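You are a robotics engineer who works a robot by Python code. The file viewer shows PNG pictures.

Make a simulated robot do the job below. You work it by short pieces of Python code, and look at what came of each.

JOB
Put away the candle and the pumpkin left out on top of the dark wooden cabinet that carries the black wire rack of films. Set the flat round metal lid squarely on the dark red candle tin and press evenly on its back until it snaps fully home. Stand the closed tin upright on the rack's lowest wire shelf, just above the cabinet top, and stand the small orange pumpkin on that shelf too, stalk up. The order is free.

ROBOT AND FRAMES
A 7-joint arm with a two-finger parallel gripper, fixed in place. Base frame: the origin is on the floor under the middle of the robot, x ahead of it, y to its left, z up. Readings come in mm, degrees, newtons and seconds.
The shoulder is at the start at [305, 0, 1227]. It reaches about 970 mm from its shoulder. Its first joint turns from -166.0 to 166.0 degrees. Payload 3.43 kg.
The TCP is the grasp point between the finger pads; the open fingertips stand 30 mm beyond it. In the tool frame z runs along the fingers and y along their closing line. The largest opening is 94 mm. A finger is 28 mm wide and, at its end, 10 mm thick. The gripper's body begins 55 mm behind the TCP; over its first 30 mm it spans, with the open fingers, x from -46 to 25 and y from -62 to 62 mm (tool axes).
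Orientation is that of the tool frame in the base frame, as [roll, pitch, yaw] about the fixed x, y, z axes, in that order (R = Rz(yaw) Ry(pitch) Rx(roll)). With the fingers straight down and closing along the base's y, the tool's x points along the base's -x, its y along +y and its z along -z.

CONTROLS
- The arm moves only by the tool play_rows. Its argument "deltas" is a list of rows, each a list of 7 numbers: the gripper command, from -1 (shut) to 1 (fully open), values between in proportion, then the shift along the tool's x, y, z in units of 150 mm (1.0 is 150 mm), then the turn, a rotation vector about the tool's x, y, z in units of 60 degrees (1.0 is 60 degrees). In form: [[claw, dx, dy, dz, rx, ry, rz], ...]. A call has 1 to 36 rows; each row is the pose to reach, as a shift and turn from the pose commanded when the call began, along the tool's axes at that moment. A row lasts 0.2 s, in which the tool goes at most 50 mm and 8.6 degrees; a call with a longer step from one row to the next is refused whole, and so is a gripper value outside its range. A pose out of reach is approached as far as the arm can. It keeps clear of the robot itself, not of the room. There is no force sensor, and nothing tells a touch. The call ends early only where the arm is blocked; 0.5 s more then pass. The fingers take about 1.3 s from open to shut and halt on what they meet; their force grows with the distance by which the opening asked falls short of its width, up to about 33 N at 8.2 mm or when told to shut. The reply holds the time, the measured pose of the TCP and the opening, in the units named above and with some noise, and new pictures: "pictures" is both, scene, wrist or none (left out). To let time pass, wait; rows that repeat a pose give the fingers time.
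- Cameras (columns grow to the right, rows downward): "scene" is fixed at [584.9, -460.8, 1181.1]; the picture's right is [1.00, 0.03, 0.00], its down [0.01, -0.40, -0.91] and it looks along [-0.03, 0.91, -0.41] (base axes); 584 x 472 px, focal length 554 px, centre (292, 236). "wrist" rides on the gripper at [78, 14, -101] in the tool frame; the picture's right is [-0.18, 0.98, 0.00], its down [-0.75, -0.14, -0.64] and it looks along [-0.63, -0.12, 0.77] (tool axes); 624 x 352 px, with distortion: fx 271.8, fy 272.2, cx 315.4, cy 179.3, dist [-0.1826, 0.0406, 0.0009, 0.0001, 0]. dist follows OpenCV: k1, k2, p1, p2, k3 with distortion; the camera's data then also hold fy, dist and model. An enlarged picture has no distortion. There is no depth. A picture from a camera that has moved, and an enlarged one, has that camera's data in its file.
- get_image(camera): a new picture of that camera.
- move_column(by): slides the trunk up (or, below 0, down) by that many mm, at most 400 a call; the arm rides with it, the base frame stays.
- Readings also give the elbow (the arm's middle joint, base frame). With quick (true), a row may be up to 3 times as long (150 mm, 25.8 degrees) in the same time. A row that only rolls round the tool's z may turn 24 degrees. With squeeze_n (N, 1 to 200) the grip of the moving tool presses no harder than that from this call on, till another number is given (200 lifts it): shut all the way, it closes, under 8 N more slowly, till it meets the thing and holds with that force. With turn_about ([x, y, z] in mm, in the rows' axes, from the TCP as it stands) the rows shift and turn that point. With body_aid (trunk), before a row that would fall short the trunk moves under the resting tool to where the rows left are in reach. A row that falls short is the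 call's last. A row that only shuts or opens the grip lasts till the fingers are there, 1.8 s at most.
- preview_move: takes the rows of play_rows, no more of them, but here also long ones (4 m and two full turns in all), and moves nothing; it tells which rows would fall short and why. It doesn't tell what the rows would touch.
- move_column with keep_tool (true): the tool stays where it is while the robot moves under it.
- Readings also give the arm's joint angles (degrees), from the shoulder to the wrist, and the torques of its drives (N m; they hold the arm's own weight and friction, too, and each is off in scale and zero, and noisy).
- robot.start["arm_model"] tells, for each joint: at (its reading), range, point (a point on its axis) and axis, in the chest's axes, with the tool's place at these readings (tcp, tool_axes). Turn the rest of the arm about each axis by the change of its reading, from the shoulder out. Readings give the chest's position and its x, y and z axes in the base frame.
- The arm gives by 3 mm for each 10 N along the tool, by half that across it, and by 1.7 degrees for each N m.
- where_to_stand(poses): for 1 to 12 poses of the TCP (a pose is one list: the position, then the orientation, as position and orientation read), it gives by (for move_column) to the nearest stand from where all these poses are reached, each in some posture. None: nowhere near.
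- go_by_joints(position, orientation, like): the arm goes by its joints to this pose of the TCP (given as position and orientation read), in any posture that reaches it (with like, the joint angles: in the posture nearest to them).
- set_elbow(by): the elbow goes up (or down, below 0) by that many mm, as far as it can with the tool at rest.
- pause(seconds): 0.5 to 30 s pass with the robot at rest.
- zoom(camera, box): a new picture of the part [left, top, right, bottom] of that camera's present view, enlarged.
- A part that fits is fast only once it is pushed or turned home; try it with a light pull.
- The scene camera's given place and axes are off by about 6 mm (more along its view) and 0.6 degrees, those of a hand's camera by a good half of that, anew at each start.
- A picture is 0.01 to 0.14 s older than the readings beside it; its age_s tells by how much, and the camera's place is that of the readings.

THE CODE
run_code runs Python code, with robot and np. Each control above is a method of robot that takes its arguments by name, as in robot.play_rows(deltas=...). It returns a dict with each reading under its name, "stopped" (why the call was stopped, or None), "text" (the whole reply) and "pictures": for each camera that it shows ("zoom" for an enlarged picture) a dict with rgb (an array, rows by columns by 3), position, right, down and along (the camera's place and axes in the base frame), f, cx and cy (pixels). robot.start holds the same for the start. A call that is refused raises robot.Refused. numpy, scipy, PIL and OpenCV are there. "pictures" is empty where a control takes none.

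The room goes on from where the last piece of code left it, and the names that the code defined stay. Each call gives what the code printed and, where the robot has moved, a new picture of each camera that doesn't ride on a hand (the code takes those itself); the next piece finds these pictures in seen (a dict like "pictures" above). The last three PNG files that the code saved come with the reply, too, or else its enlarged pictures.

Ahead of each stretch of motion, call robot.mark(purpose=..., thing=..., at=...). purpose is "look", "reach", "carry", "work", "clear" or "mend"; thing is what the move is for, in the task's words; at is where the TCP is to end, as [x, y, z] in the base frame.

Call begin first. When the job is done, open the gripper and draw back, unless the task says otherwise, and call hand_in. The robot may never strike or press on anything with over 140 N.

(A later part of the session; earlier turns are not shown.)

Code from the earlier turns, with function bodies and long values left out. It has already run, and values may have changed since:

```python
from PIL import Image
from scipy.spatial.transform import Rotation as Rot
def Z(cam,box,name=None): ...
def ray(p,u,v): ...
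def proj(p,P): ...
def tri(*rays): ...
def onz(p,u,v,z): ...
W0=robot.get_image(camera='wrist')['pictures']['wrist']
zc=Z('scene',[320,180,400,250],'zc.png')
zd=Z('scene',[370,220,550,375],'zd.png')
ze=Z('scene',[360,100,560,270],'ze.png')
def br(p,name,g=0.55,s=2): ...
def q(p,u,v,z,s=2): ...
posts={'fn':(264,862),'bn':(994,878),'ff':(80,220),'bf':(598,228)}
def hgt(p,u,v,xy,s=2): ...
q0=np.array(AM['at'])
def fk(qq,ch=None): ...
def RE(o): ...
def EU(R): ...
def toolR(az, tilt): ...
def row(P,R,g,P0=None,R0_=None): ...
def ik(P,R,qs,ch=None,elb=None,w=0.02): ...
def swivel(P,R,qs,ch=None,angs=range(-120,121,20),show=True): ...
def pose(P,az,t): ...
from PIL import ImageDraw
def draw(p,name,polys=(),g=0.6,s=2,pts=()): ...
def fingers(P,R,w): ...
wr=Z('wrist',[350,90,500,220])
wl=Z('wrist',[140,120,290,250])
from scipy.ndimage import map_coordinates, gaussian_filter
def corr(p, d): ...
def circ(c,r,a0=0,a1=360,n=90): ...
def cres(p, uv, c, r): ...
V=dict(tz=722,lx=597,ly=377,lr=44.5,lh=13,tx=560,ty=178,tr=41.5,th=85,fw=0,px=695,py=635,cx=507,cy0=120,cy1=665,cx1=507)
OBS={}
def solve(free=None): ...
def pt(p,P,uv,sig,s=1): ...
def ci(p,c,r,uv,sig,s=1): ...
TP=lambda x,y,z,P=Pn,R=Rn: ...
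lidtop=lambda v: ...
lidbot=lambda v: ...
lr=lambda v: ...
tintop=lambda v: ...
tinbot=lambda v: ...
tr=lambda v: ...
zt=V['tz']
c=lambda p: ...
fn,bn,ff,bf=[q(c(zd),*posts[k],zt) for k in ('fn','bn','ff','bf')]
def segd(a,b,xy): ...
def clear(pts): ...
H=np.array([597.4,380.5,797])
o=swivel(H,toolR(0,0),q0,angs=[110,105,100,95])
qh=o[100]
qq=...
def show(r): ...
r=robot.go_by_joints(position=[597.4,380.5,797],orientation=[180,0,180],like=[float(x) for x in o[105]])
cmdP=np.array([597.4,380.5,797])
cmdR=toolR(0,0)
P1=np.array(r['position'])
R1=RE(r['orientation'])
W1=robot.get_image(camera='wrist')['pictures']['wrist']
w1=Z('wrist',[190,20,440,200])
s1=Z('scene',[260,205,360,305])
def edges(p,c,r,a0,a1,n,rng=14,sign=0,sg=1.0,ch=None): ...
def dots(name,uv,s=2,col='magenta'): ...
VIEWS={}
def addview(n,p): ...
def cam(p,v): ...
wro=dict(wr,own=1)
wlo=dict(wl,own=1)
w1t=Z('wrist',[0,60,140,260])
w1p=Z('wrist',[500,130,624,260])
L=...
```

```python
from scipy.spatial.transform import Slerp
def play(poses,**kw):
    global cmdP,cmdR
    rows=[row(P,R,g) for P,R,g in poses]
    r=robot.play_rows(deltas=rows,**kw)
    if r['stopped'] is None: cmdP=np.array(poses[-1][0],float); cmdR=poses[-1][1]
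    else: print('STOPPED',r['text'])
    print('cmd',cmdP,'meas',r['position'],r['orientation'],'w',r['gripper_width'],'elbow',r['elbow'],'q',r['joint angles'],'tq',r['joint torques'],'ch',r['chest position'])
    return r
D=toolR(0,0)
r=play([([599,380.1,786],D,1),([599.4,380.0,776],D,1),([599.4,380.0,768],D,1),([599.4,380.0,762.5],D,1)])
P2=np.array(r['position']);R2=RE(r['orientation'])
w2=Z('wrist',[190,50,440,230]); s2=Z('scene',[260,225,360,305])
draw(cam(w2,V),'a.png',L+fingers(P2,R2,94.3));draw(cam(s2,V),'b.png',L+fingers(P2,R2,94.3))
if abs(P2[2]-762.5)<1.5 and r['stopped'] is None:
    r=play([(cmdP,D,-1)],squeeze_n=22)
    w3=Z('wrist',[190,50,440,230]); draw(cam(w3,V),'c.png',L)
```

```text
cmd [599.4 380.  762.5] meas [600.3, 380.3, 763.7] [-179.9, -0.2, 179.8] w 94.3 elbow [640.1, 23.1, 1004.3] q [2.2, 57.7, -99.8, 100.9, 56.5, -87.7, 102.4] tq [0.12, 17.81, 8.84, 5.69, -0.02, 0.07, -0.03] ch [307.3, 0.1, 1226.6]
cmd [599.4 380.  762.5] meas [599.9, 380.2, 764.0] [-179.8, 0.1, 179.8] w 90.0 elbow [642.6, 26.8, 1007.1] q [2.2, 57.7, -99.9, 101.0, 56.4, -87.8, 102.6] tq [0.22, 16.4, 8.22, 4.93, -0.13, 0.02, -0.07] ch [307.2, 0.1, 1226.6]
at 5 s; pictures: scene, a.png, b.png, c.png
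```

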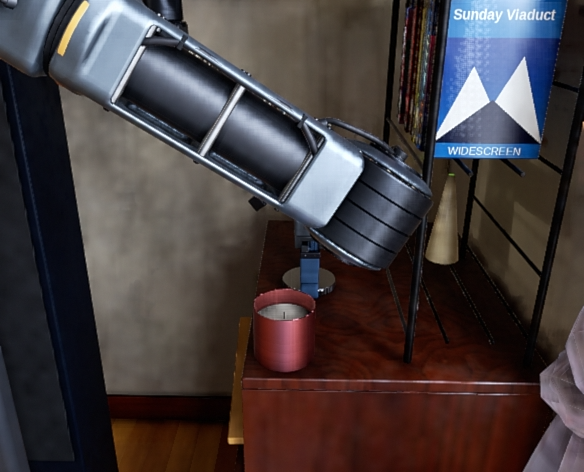

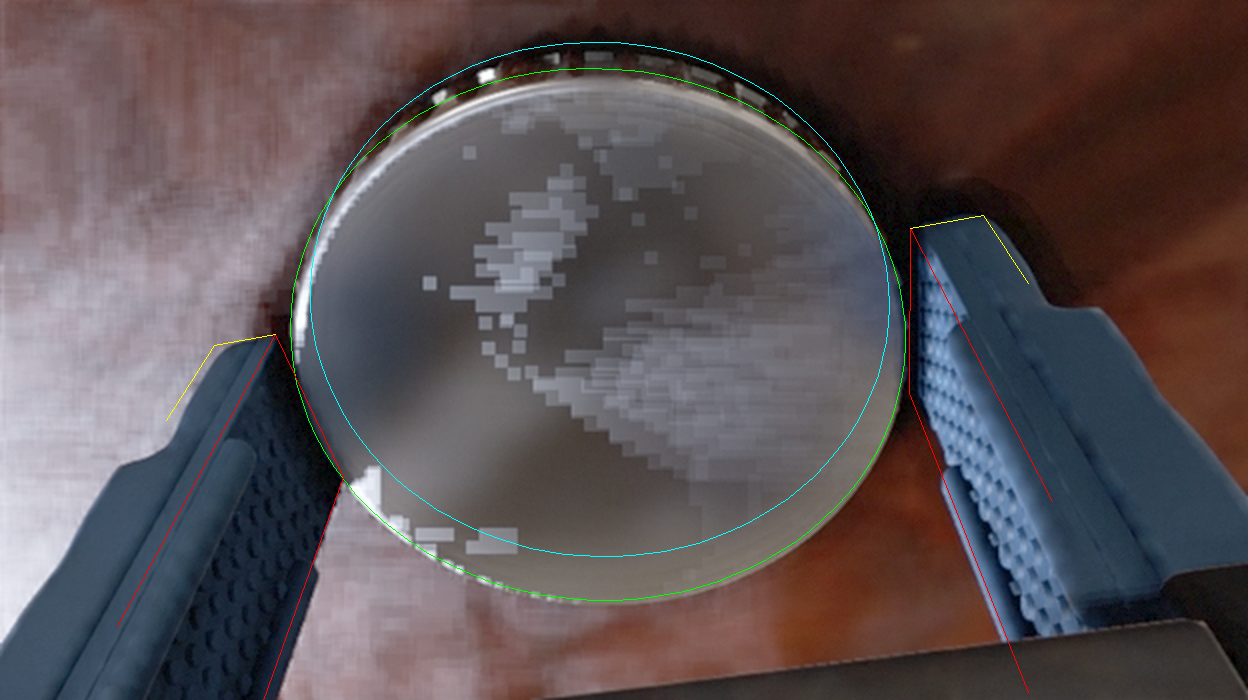

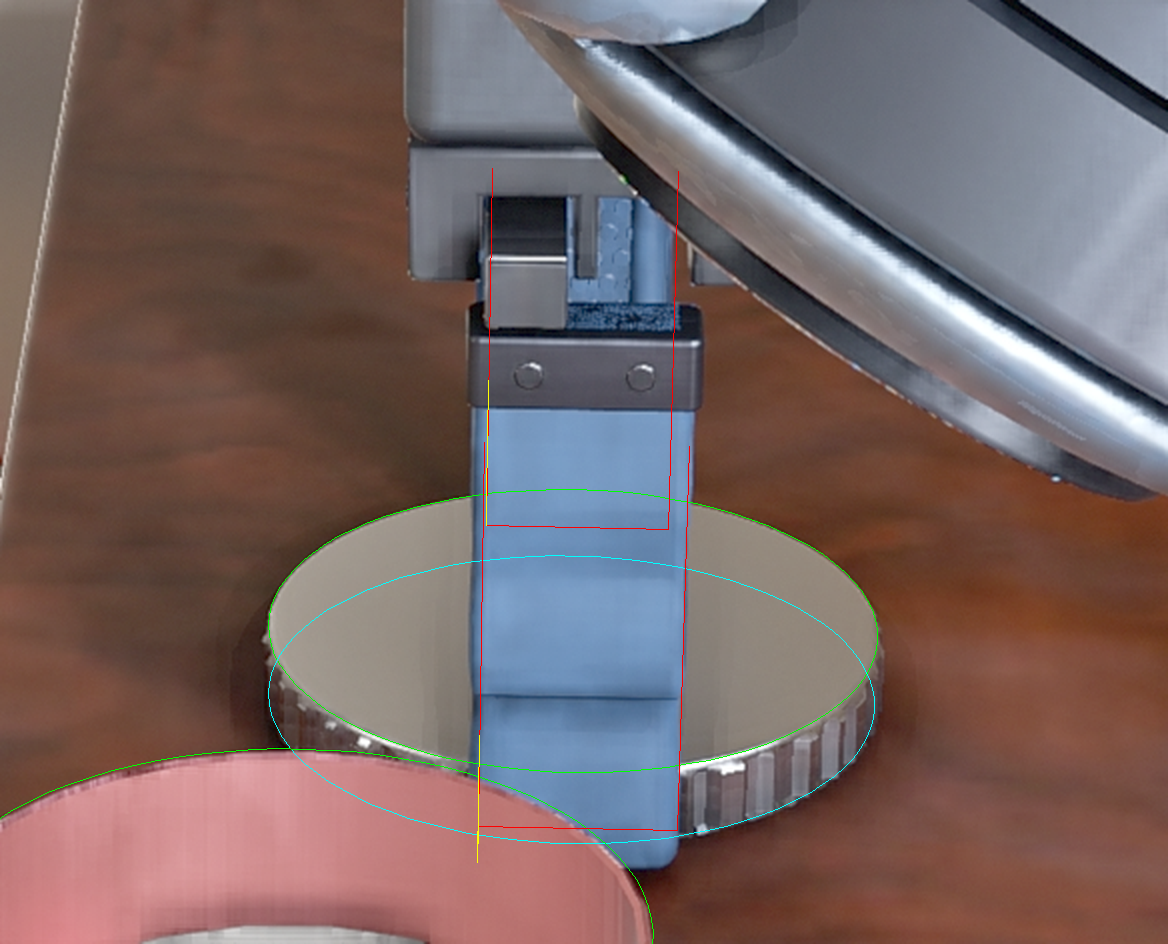

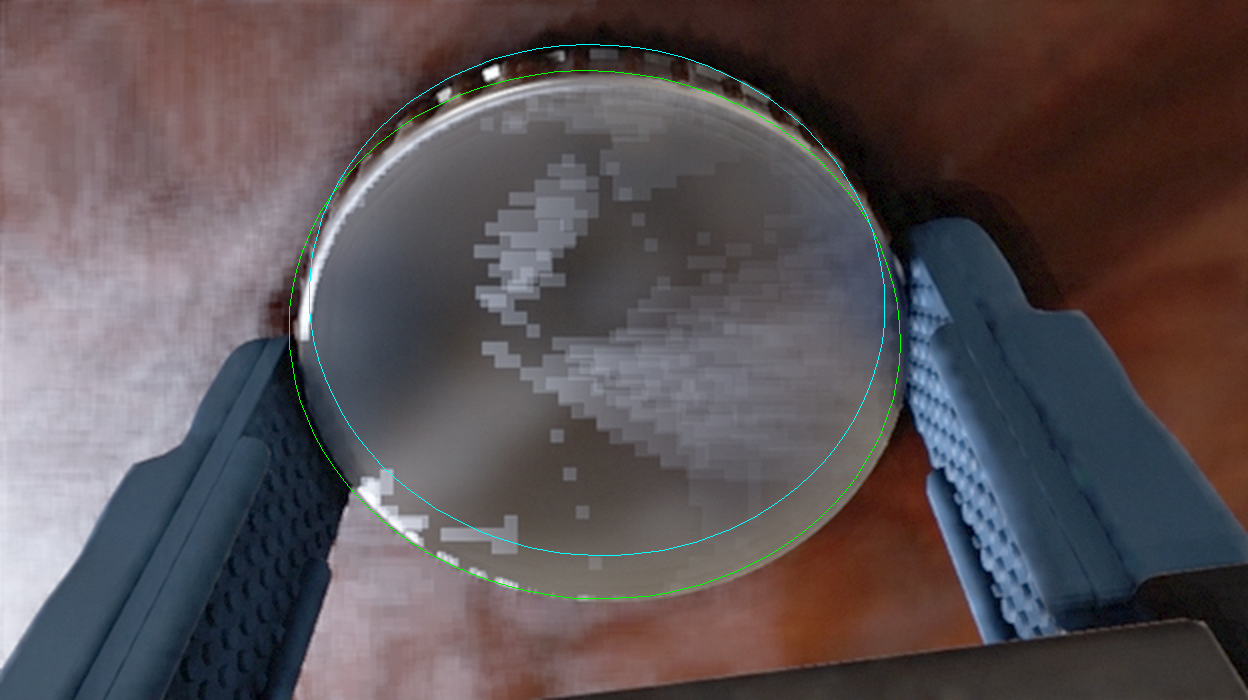

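```python
s3=Z('scene',[260,225,360,305])
P3=np.array(r['position']);R3=RE(r['orientation'])
qq=np.array(r['joint angles'])
for P in [(599,380,800),(592,335,862)]:
    p0=fk(qq)[0]
    for t in np.linspace(0,1,8)[1:]: qq,e,pts=ik(p0+(np.array(P)-p0)*t,D,qq)
    print(P,qq,pts[3],np.array(clear(pts)))
HT=np.array([564.5,176.9,858])
o=swivel(HT,D,qq,angs=[110,100,90,85,80])
for t in np.linspace(0,1,9):
    p,rr,pts=fk(qq+(o[85]-qq)*t); print(round(t,2),p,EU(rr),pts[3],np.array(clear(pts)))
for tl in (60,):
  for az in (0,-10): 
    print(az,tl); swivel(np.array([552,177,773]),toolR(az,tl),o[90],angs=[110,100,90,80,70,60])
```

```text
(599, 380, 800) [  2.2  59.7 -97.6 104.2  59.  -90.8 103.9] [ 652.1   25.  1020.3] [ 96.3 172.7]
(592, 335, 862) [  8.7  63.  -95.8 116.2  63.3 -96.9 107.3] [ 664.6  -16.  1041.7] [ 99.2 210. ]
110 [  36.7   60.8 -107.6  136.9   57.7 -100.1  101.8] 0.0 elbow [ 605.1 -177.6 1020.8]
100 [  33.5   69.1 -111.1  136.9   60.8  -91.8  106.8] 0.0 elbow [ 635.3 -175.3 1070.9]
90 [  29.9   77.2 -114.8  136.9   63.1  -83.3  111.3] 0.0 elbow [ 660.4 -164.2 1122.5]
85 [  28.    81.2 -116.8  136.9   64.1  -78.9  113.5] 0.0 elbow [ 670.9 -155.5 1148.4]
80 [  25.9   85.  -118.9  136.9   64.9  -74.6  115.7] 0.0 elbow [ 679.8 -144.7 1174.1]
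0.0 [592. 335. 862.] [-180.   -0. -180.] [ 664.6  -16.  1041.7] [ 99.2 210. ]
0.12 [593.6 319.6 862.9] [ 179.4    0.9 -179.7] [ 669.8  -32.5 1054.4] [100.9 224.7]
0.25 [593.9 302.7 863. ] [ 179.1    1.6 -179.5] [ 673.8  -49.5 1067.2] [104.2 240.6]
0.38 [592.8 284.5 862.6] [ 178.9    2.  -179.3] [ 676.5  -66.9 1080.3] [108.9 257.6]
0.5 [590.3 265.  861.7] [ 178.9    2.1 -179.2] [ 678.   -84.5 1093.6] [115.  275.8]
0.62 [586.3 244.3 860.6] [ 179.     2.  -179.2] [ 678.2 -102.3 1107. ] [122.4 295. ]
0.75 [580.7 222.6 859.5] [ 179.2    1.6 -179.3] [ 677.  -120.1 1120.7] [131.2 315.2]
0.88 [573.4 200.1 858.6] [ 179.6    0.9 -179.6] [ 674.6 -137.9 1134.5] [141.2 336.2]
1.0 [564.5 176.9 858. ] [ 180.   -0. -180.] [ 670.9 -155.5 1148.4] [152.4 357.9]
0 60
110 [  33.6   47.3 -147.   128.9  -31.  -115.   109.7] 0.2 elbow [ 545.6 -134.1  930.3]
100 [  33.5   47.3 -147.   128.9  -31.  -115.   109.7] 0.2 elbow [ 545.8 -134.1  930.4]
90 [  33.5   47.3 -147.   128.9  -31.  -115.   109.8] 0.2 elbow [ 545.9 -134.   930.5]
80 [  33.5   47.3 -147.   128.9  -30.9 -115.   109.8] 0.3 elbow [ 546.1 -134.   930.6]
70 [  33.5   47.4 -147.   128.9  -30.9 -115.   109.8] 0.3 elbow [ 546.2 -133.9  930.7]
60 [  33.5   47.4 -147.   128.9  -30.9 -115.   109.8] 0.3 elbow [ 546.2 -133.9  930.7]
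-10 60
110 [ -13.4   75.1 -147.   125.9   31.6 -115.   172. ] 17.5 elbow [ 671.2  108.1 1092.8]
100 [ -13.4   75.1 -147.   125.9   31.6 -115.   172. ] 17.5 elbow [ 671.2  108.2 1092.8]
90 [ -13.4   75.1 -147.   125.9   31.6 -115.   172. ] 17.5 elbow [ 671.2  108.2 1092.8]
80 [ -13.4   75.1 -147.   125.9   31.6 -115.   172. ] 17.5 elbow [ 671.2  108.2 1092.8]
70 [ -13.4   75.1 -147.   125.9   31.6 -115.   172. ] 17.5 elbow [ 671.2  108.3 1092.9]
60 [ -13.4   75.1 -147.   125.9   31.7 -115.   172. ] 17.5 elbow [ 671.2  108.3 1092.9]
at 5 s; pictures: 054_zoom.png
```

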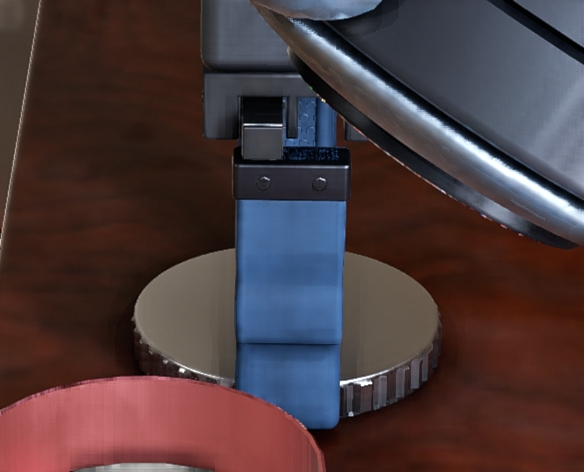

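```python
robot.mark(purpose='carry',thing='flat round metal lid',at=[564.5,177,838])
r=play([([599.4,380,773],D,-1),([599,377,800],D,-1),([597,362,835],D,-1),([592,335,862],D,-1)])
print(r['gripper_width'])
if r['gripper_width']>85:
    r=robot.go_by_joints(position=[564.3,176.7,857],orientation=[180,0,180],like=[float(x) for x in o[85]]); show(r)
    cmdP=np.array([564.3,176.7,857]); cmdR=D
    P4=np.array(r['position']);R4=RE(r['orientation'])
    w4=Z('wrist',[190,20,440,230]); s4=Z('scene',[235,235,335,335])
    LL=[(circ(P4+[-.5,0,-22.6],44.7),'red'),(circ(P4+[-.5,0,-34],44.7),'yellow'),(circ(tintop(V),V['tr']),'lime'),(circ(tinbot(V),V['tr']),'cyan')]
    draw(cam(w4,V),'a.png',LL);draw(cam(s4,V),'b.png',LL)
```

```text
cmd [592. 335. 862.] meas [590.3, 337.4, 863.0] [-179.8, 0.0, 179.8] w 90.0 elbow [665.9, -12.9, 1042.6] q [8.4, 63.3, -95.5, 116.6, 63.8, -97.4, 108.1] tq [-0.41, 17.26, 9.07, 4.49, -0.13, 0.15, -0.14] ch [307.3, -0.0, 1226.2]
90.0
time_s: 8.2
position: [563.9, 176.6, 857.0]
orientation: [-179.9, 0.1, -180.0]
gripper_width: 90.0
joint angles: [29.5, 78.4, -115.4, 137.2, 63.2, -82.1, 112.2]
joint torques: [-0.47, 15.58, 7.68, 4.43, 0.01, 0.0, -0.06]
elbow: [662.2, -161.3, 1129.1]
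trunk travel left (down, up): [-342.0, 148.0]
chest position: [307.3, 0.4, 1226.3]
 stopped: None
at 8 s; pictures: scene, a.png, b.png
```

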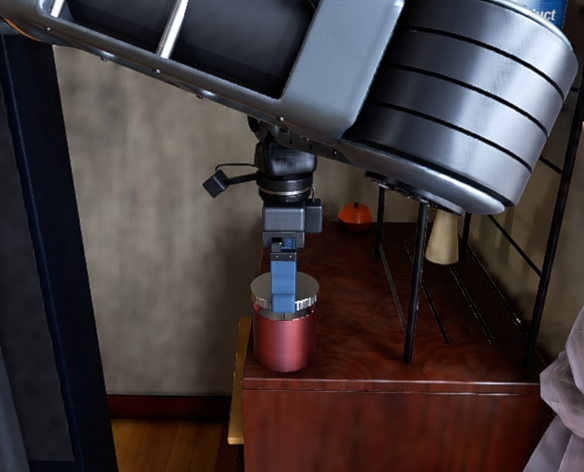

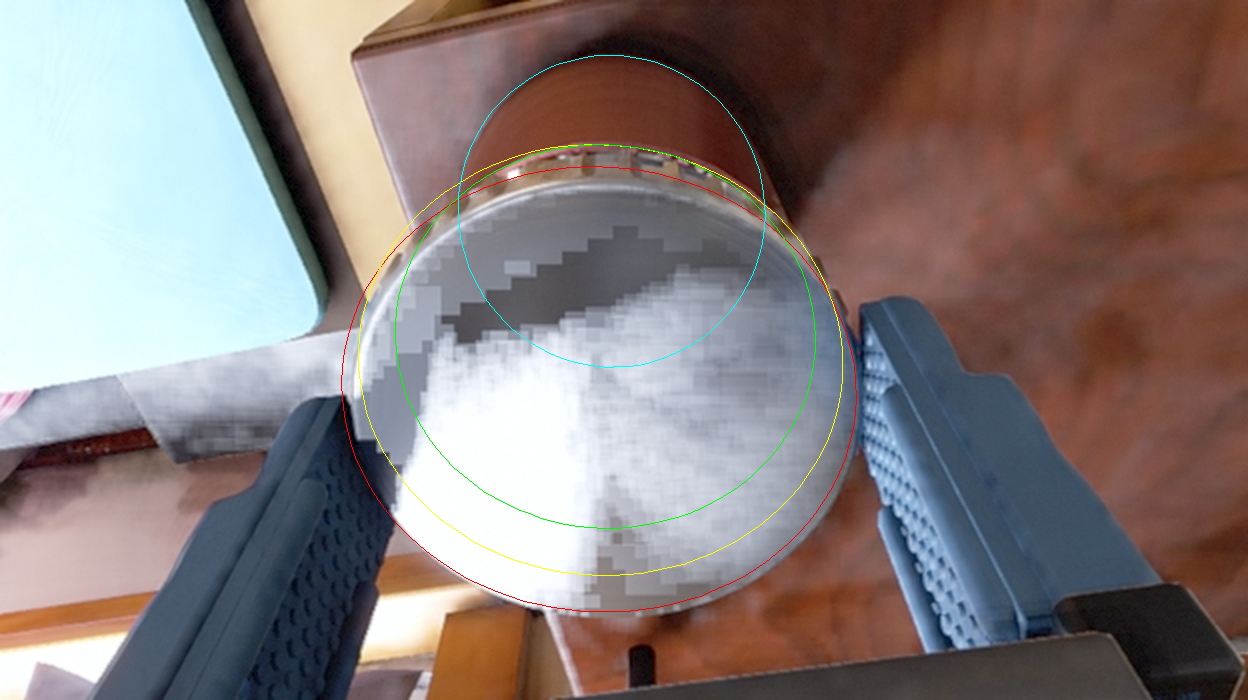

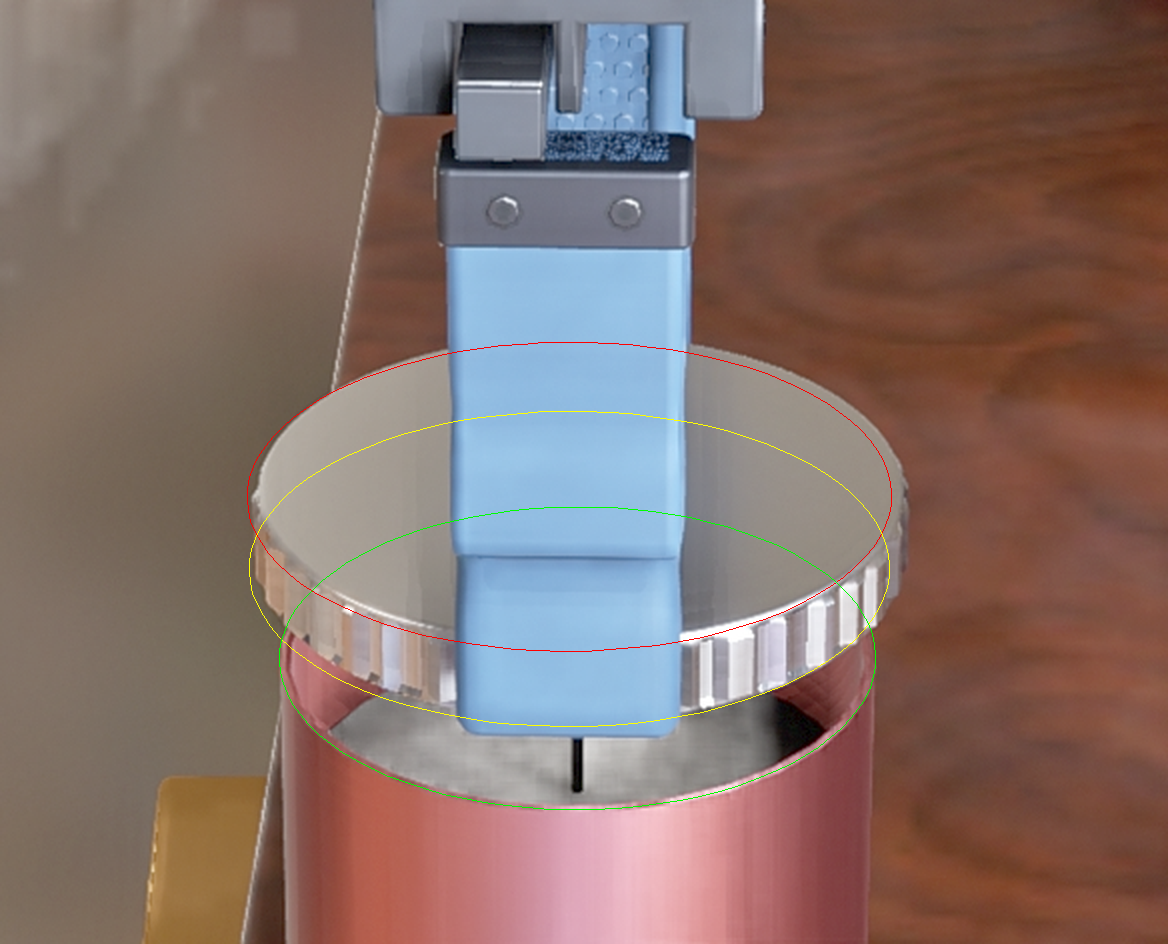

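```python
s4b=Z('scene',[243,262,327,330]); w4b=Z('wrist',[250,20,380,120])
br(s4b,'a.png',0.7); br(w4b,'b.png',0.5); br(w4,'c.png',0.6)
```

```text
at 8 s; pictures: a.png, b.png, c.png
```

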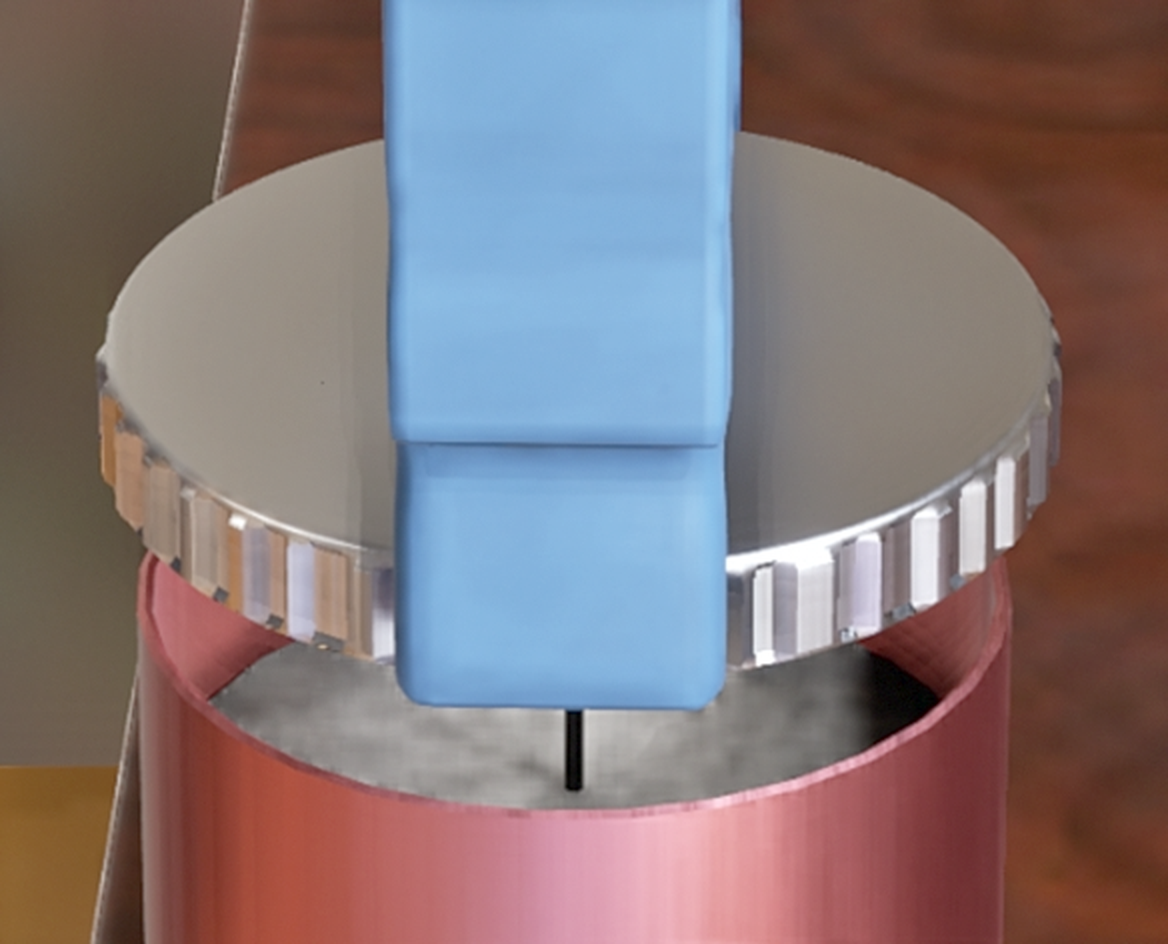

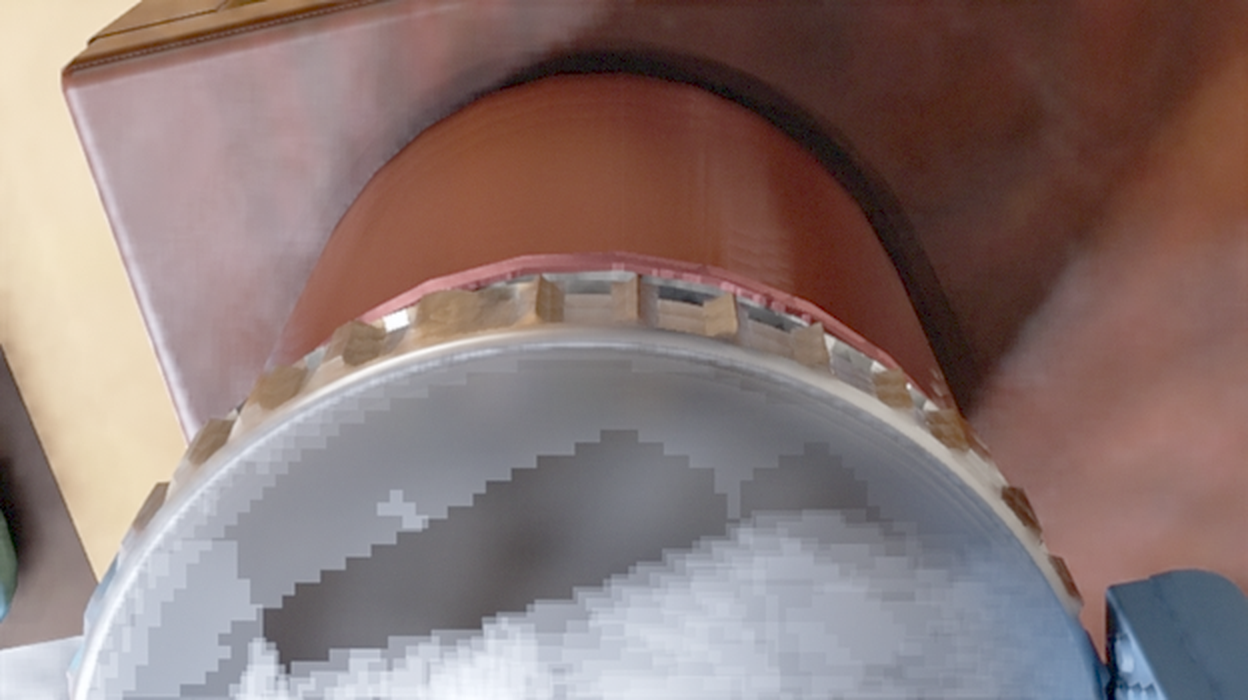

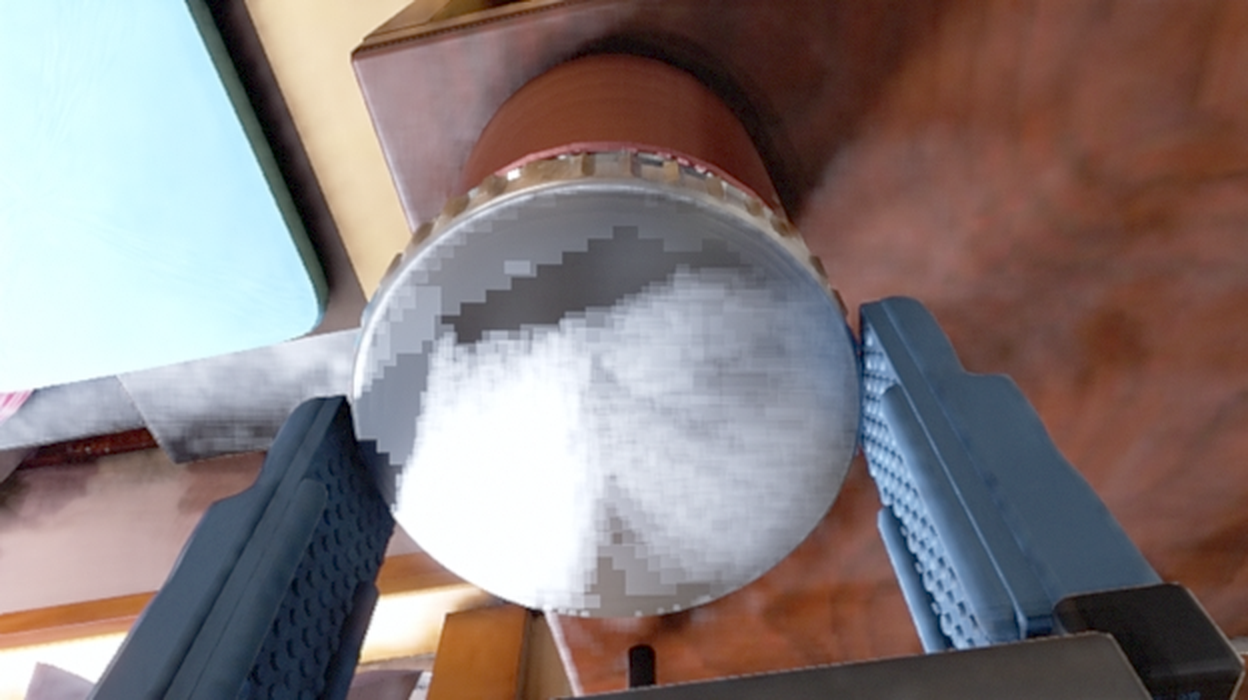

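```python
addview('v4',w4)
V.update(hx=565,hy=177,hz=834.4,ha=0,hb=0)
def cres3(p,uv,C3):
    uv=np.atleast_2d(np.array(uv,float)); C=proj(p,C3)
    Dm=np.linalg.norm(uv[:,None]-C[None,:-1],axis=2); i=Dm.argmin(1)
    t=C[(i+1)%360]-C[(i-1)%360]; t/=np.linalg.norm(t,axis=1)[:,None]
    e=uv-C[i]; return t[:,0]*e[:,1]-t[:,1]*e[:,0]
def held(v,dz=0,dr=0,k='h'):
    return circ((0,0,dz),v['lr']+dr,0,360,361)@Rot.from_euler('xy',[v[k+'a'],v[k+'b']],degrees=True).as_matrix().T+[v[k+'x'],v[k+'y'],v[k+'z']]
OBS['h1']=lambda v:cres3(cam(s4b,v),np.array([(105,345),(160,240),(260,178),(380,141),(745,132),(860,160),(970,215),(1053,340)])/2,held(v))/1.2
OBS['h1c']=lambda v:cres3(cam(s4b,v),np.array([(385,565),(735,570),(270,530),(880,535)])/2,held(v))/3
OBS['h1b']=lambda v:cres3(cam(s4b,v),np.array([(385,664),(740,668),(280,632),(850,643)])/2,held(v,-v['lh'],0.5))/2
OBS['h2']=lambda v:cres3(cam(w4,v),np.array([(352,395),(860,390),(400,525),(470,584),(610,616),(740,581),(820,510),(605,179)])/2,held(v))/1.2
OBS['h2b']=lambda v:cres3(cam(w4b,v),np.array([(600,324),(300,405),(900,412)])/2,held(v))/2
OBS['t4']=ci(w4b,tintop,tr,[(600,252),(520,257),(430,282),(365,314),(710,266),(800,298),(880,350)],1.2,2)
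OBS['t4b']=ci(w4b,tinbot,tr,[(600,72),(420,135),(350,208),(770,122),(860,205),(500,88)],2,2)
OBS['t5']=ci(s4b,tintop,tr,[(138,600),(1013,605),(575,818),(300,770),(850,775)],1.5,2)
OBS['c5']=pt(w4b,lambda v:(v['cx'],v['cy0'],v['tz']),(63,80),3,2)
OBS['f8']=pt(s4b,TP(0,-53,30,P4,R4),(560,710),4,2)
solve()
print('lid-tin',V['hx']-V['tx'],V['hy']-V['ty'],'gap',V['hz']-V['lh']-V['tz']-V['th'])
```

```text
{'tz': (730.07, 0.68), 'lx': (599.12, 0.52), 'ly': (380.98, 0.52), 'lr': (44.71, 0.18), 'lh': (10.74, 0.32), 'tx': (564.06, 0.43), 'ty': (178.01, 0.49), 'tr': (41.99, 0.2), 'th': (77.73, 0.5), 'fw': (0.9, 0.26), 'px': (695.0, 50.0), 'py': (635.0, 50.0), 'cx': (511.92, 0.65), 'cy0': (122.39, 0.82), 'cy1': (678.2, 1.66), 'cx1': (509.31, 1.2), 's0': (1.91, 1.83), 'w0': (3.23, 0.48), 's1': (-0.36, 1.72), 'w1': (-0.2, 0.4), 's2': (-1.58, 2.38), 'w2': (-1.4, 0.65), 's3': (0.6, 0.12), 'w3': (-0.01, 0.13), 's4': (0.39, 0.13), 'w4': (0.17, 0.15), 's5': (-0.1, 0.12), 'w5': (-0.06, 0.13), 'v0_0': (-0.03, 0.39), 'v0_1': (-0.01, 0.38), 'v0_2': (0.17, 0.4), 'v0_3': (0.01, 0.09), 'v0_4': (-0.03, 0.1), 'v0_5': (-0.02, 0.11), 'v1_0': (0.27, 0.39), 'v1_1': (-0.1, 0.36), 'v1_2': (-0.0, 0.37), 'v1_3': (0.02, 0.11), 'v1_4': (0.08, 0.12), 'v1_5': (0.02, 0.12), 'v4_0': (-0.26, 0.39), 'v4_1': (0.1, 0.35), 'v4_2': (-0.38, 0.42), 'v4_3': (-0.04, 0.1), 'v4_4': (-0.03, 0.11), 'v4_5': (0.01, 0.11), 'hx': (564.49, 0.42), 'hy': (177.16, 0.52), 'hz': (835.25, 0.46), 'ha': (0.34, 0.27), 'hb': (0.03, 0.26)}
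{'prior': 0.77, 'f1': 0.62, 'f2': 1.05, 'f3': 0.07, 'f4': 0.46, 'f5': 0.15, 'f6': 0.74, 'l1': 0.98, 'l1b': 0.55, 'l2': 0.3, 'l2b': 0.66, 't1': 0.54, 't1b': 0.48, 't2': 0.61, 't2b': 0.35, 'c1': 0.5, 'c2': 0.69, 'c3': 1.12, 'c4': 0.25, 'p': 0.0, 'pvv0': 0.22, 'pvv1': 0.41, 'f7': 1.18, 'l3': 0.45, 'pvv4': 0.51, 'h1': 0.45, 'h1c': 1.07, 'h1b': 0.48, 'h2': 1.28, 'h2b': 1.68, 't4': 0.24, 't4b': 0.37, 't5': 0.84, 'c5': 0.13, 'f8': 0.68}
lid-tin 0.42798209745387794 -0.852126990972863 gap 16.704677234031834
at 8 s; pictures: none, as the robot has not moved
```

```python
r=play([([563.6,177.3,850],D,-1),([563.5,177.4,845],D,-1),([563.5,177.4,841.5],D,-1)])
P5=np.array(r['position'])
s5=Z('scene',[243,270,327,338]); w5=Z('wrist',[190,20,440,230])
hc=np.array([V['hx'],V['hy'],V['hz']])+P5-P4; print(hc)
LL=[(circ(hc,V['lr']),'red'),(circ(tintop(V),V['tr']),'lime'),(circ(tinbot(V),V['tr']),'cyan')]
draw(cam(s5,V),'a.png',LL);draw(cam(w5,V),'b.png',LL)
```

```text
cmd [563.5 177.4 841.5] meas [563.9, 176.1, 841.3] [-179.9, 0.1, -179.9] w 90.0 elbow [663.6, -161.3, 1124.5] q [29.2, 77.5, -117.5, 135.9, 61.1, -81.0, 112.0] tq [0.27, 15.61, 7.29, 4.48, -0.2, 0.17, -0.06] ch [307.3, 0.4, 1226.8]
[564.5 176.7 819.6]
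at 9 s; pictures: scene, a.png, b.png
```

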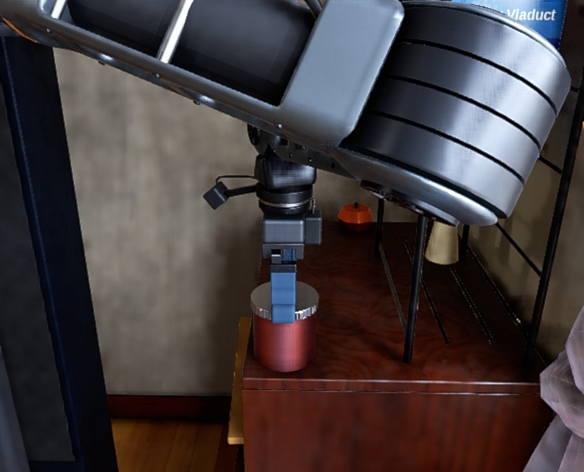

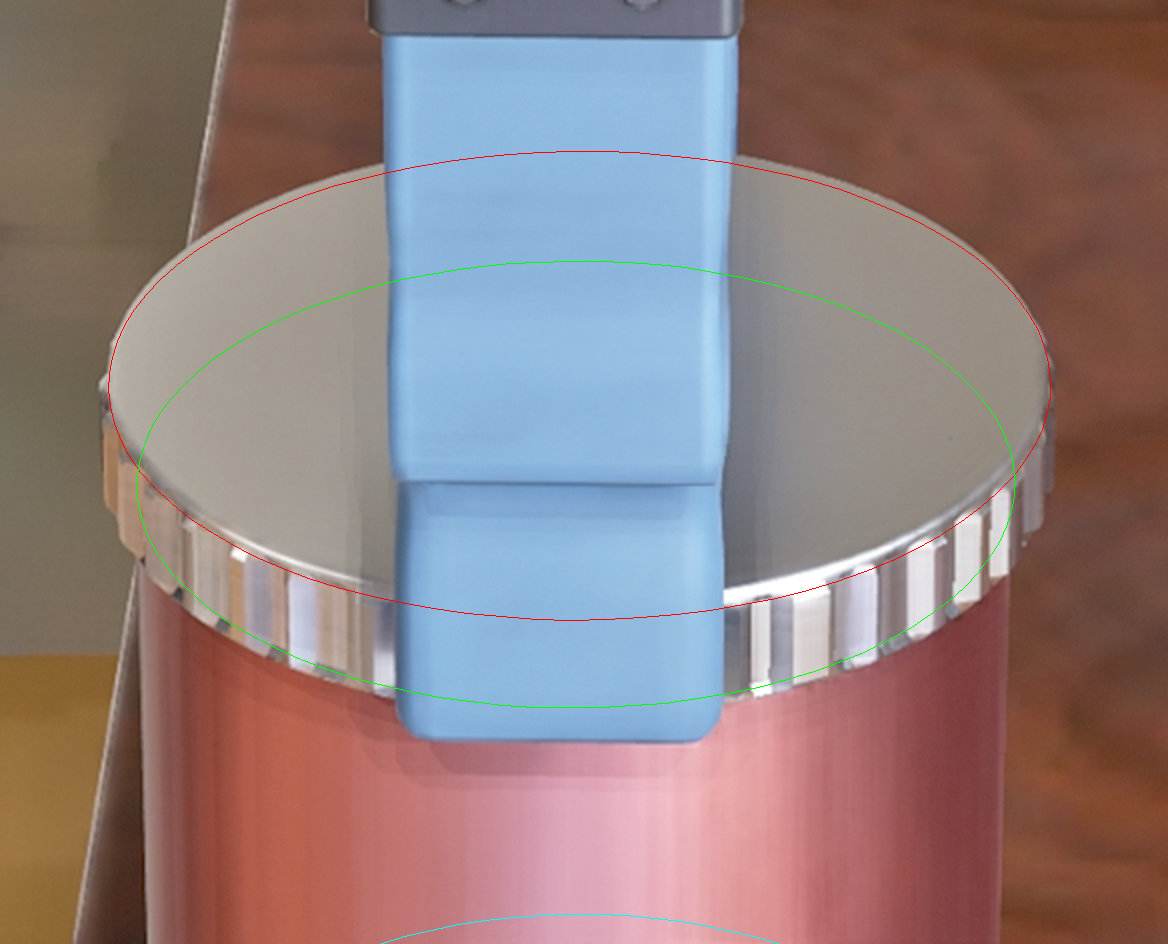

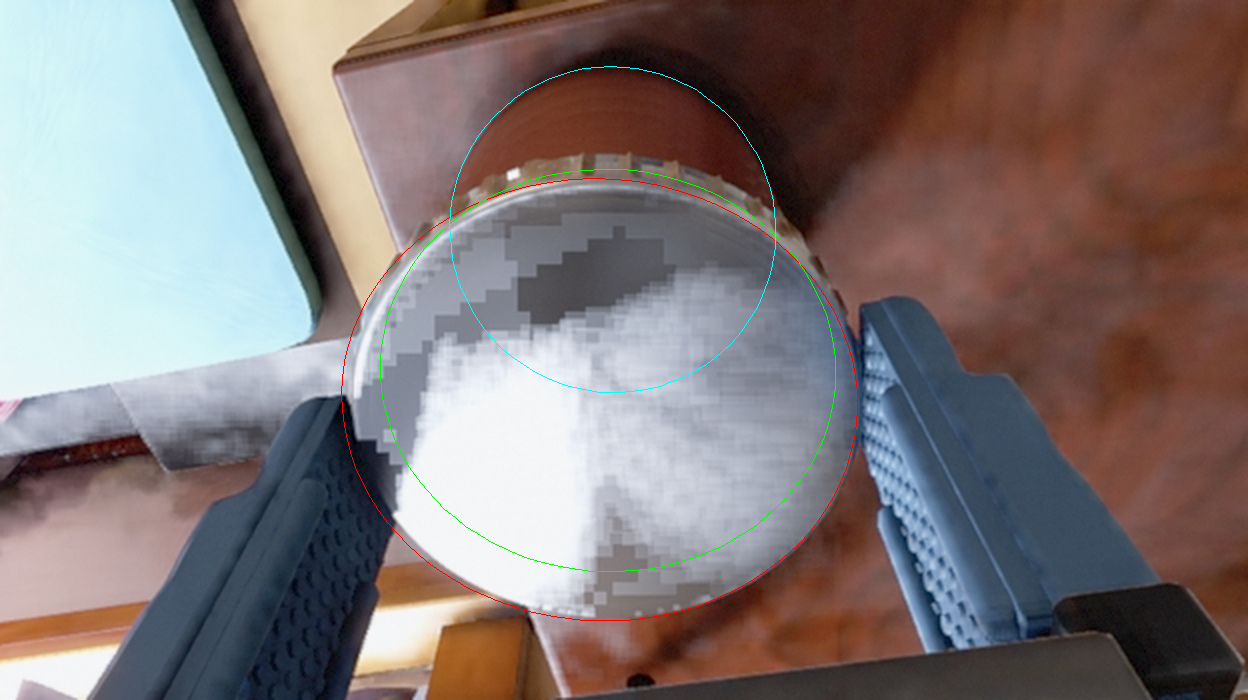

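```python
r=play([([563.5,177.4,838],D,-1),([563.5,177.4,835],D,-1),([563.5,177.4,832.5],D,-1)])
P6=np.array(r['position'])
s6=Z('scene',[243,270,327,338]); w6=Z('wrist',[190,20,440,230])
V.update(gx=564.2,gy=177.8,gz=812,ga=0,gb=0)
LL=[(circ((V['tx'],V['ty'],812),V['lr']),'red'),(circ(tintop(V),V['tr']),'lime'),(circ(tinbot(V),V['tr']),'cyan')]
draw(cam(s6,V),'a.png',LL);draw(cam(w6,V),'b.png',LL)
```

```text
cmd [563.5 177.4 832.5] meas [563.3, 177.0, 832.4] [-179.9, 0.1, -179.9] w 90.0 elbow [659.8, -158.3, 1118.1] q [29.2, 76.7, -118.5, 135.1, 60.0, -80.6, 111.7] tq [0.6, 16.03, 7.18, 4.72, -0.08, 0.11, -0.05] ch [307.3, 0.4, 1226.7]
at 10 s; pictures: scene, a.png, b.png
```

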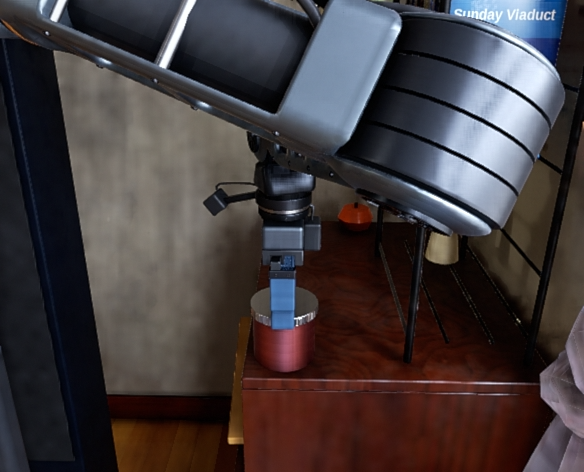

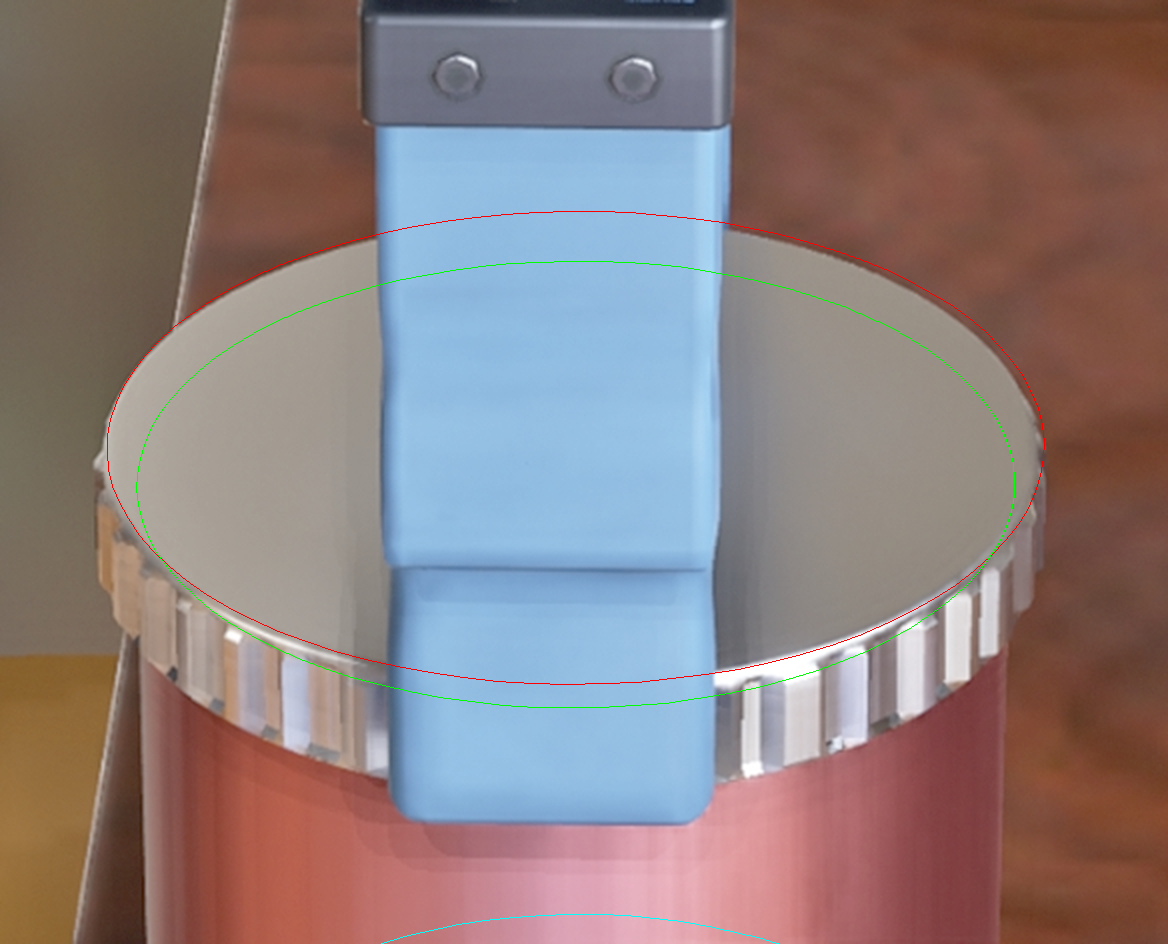

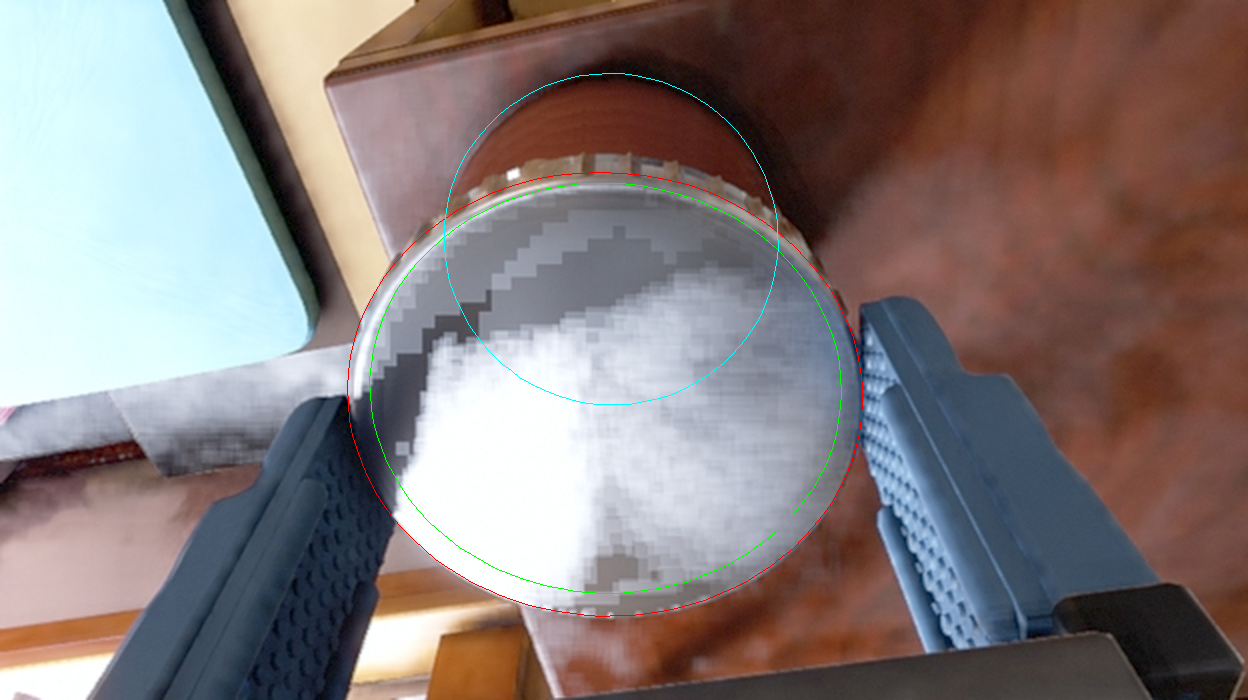

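```python
r=play([([563.8,177.5,830.5],D,-1),([563.8,177.5,830.5],D,1)])
s7=Z('scene',[243,270,327,338])
if r['gripper_width']>93:
    robot.mark(purpose='reach',thing='back of the lid on the candle tin',at=[564,178,841])
    r=play([([563.8,177.5,842],D,1),([564,177.8,852],D,1),([564,178,854],D,-1),([564,178,852],D,-1),([564,178,850],D,-1),([564,178,848],D,-1),([564,178,847],D,-1),([564,178,846],D,-1)],squeeze_n=200)
s8=Z('scene',[243,270,327,338]); w8=Z('wrist',[190,20,440,230])
draw(cam(s7,V),'a.png',LL);draw(cam(s8,V),'b.png',LL);draw(cam(w8,V),'c.png',LL)
```

```text
cmd [563.8 177.5 830.5] meas [562.3, 176.7, 829.8] [-179.9, 0.0, -179.9] w 94.1 elbow [662.4, -160.9, 1119.0] q [29.2, 76.5, -118.7, 135.0, 59.8, -80.6, 111.7] tq [-0.34, 15.74, 7.51, 4.55, -0.2, 0.13, -0.06] ch [307.2, 0.4, 1226.7]
cmd [564. 178. 846.] meas [563.7, 178.7, 846.5] [-179.8, -0.2, -180.0] w 0.0 elbow [662.7, -160.6, 1128.3] q [29.1, 78.0, -116.6, 136.3, 62.5, -81.3, 112.1] tq [0.24, 16.37, 7.47, 4.68, -0.16, 0.03, -0.02] ch [306.4, 0.1, 1224.7]
at 13 s; pictures: scene, a.png, b.png, c.png
```

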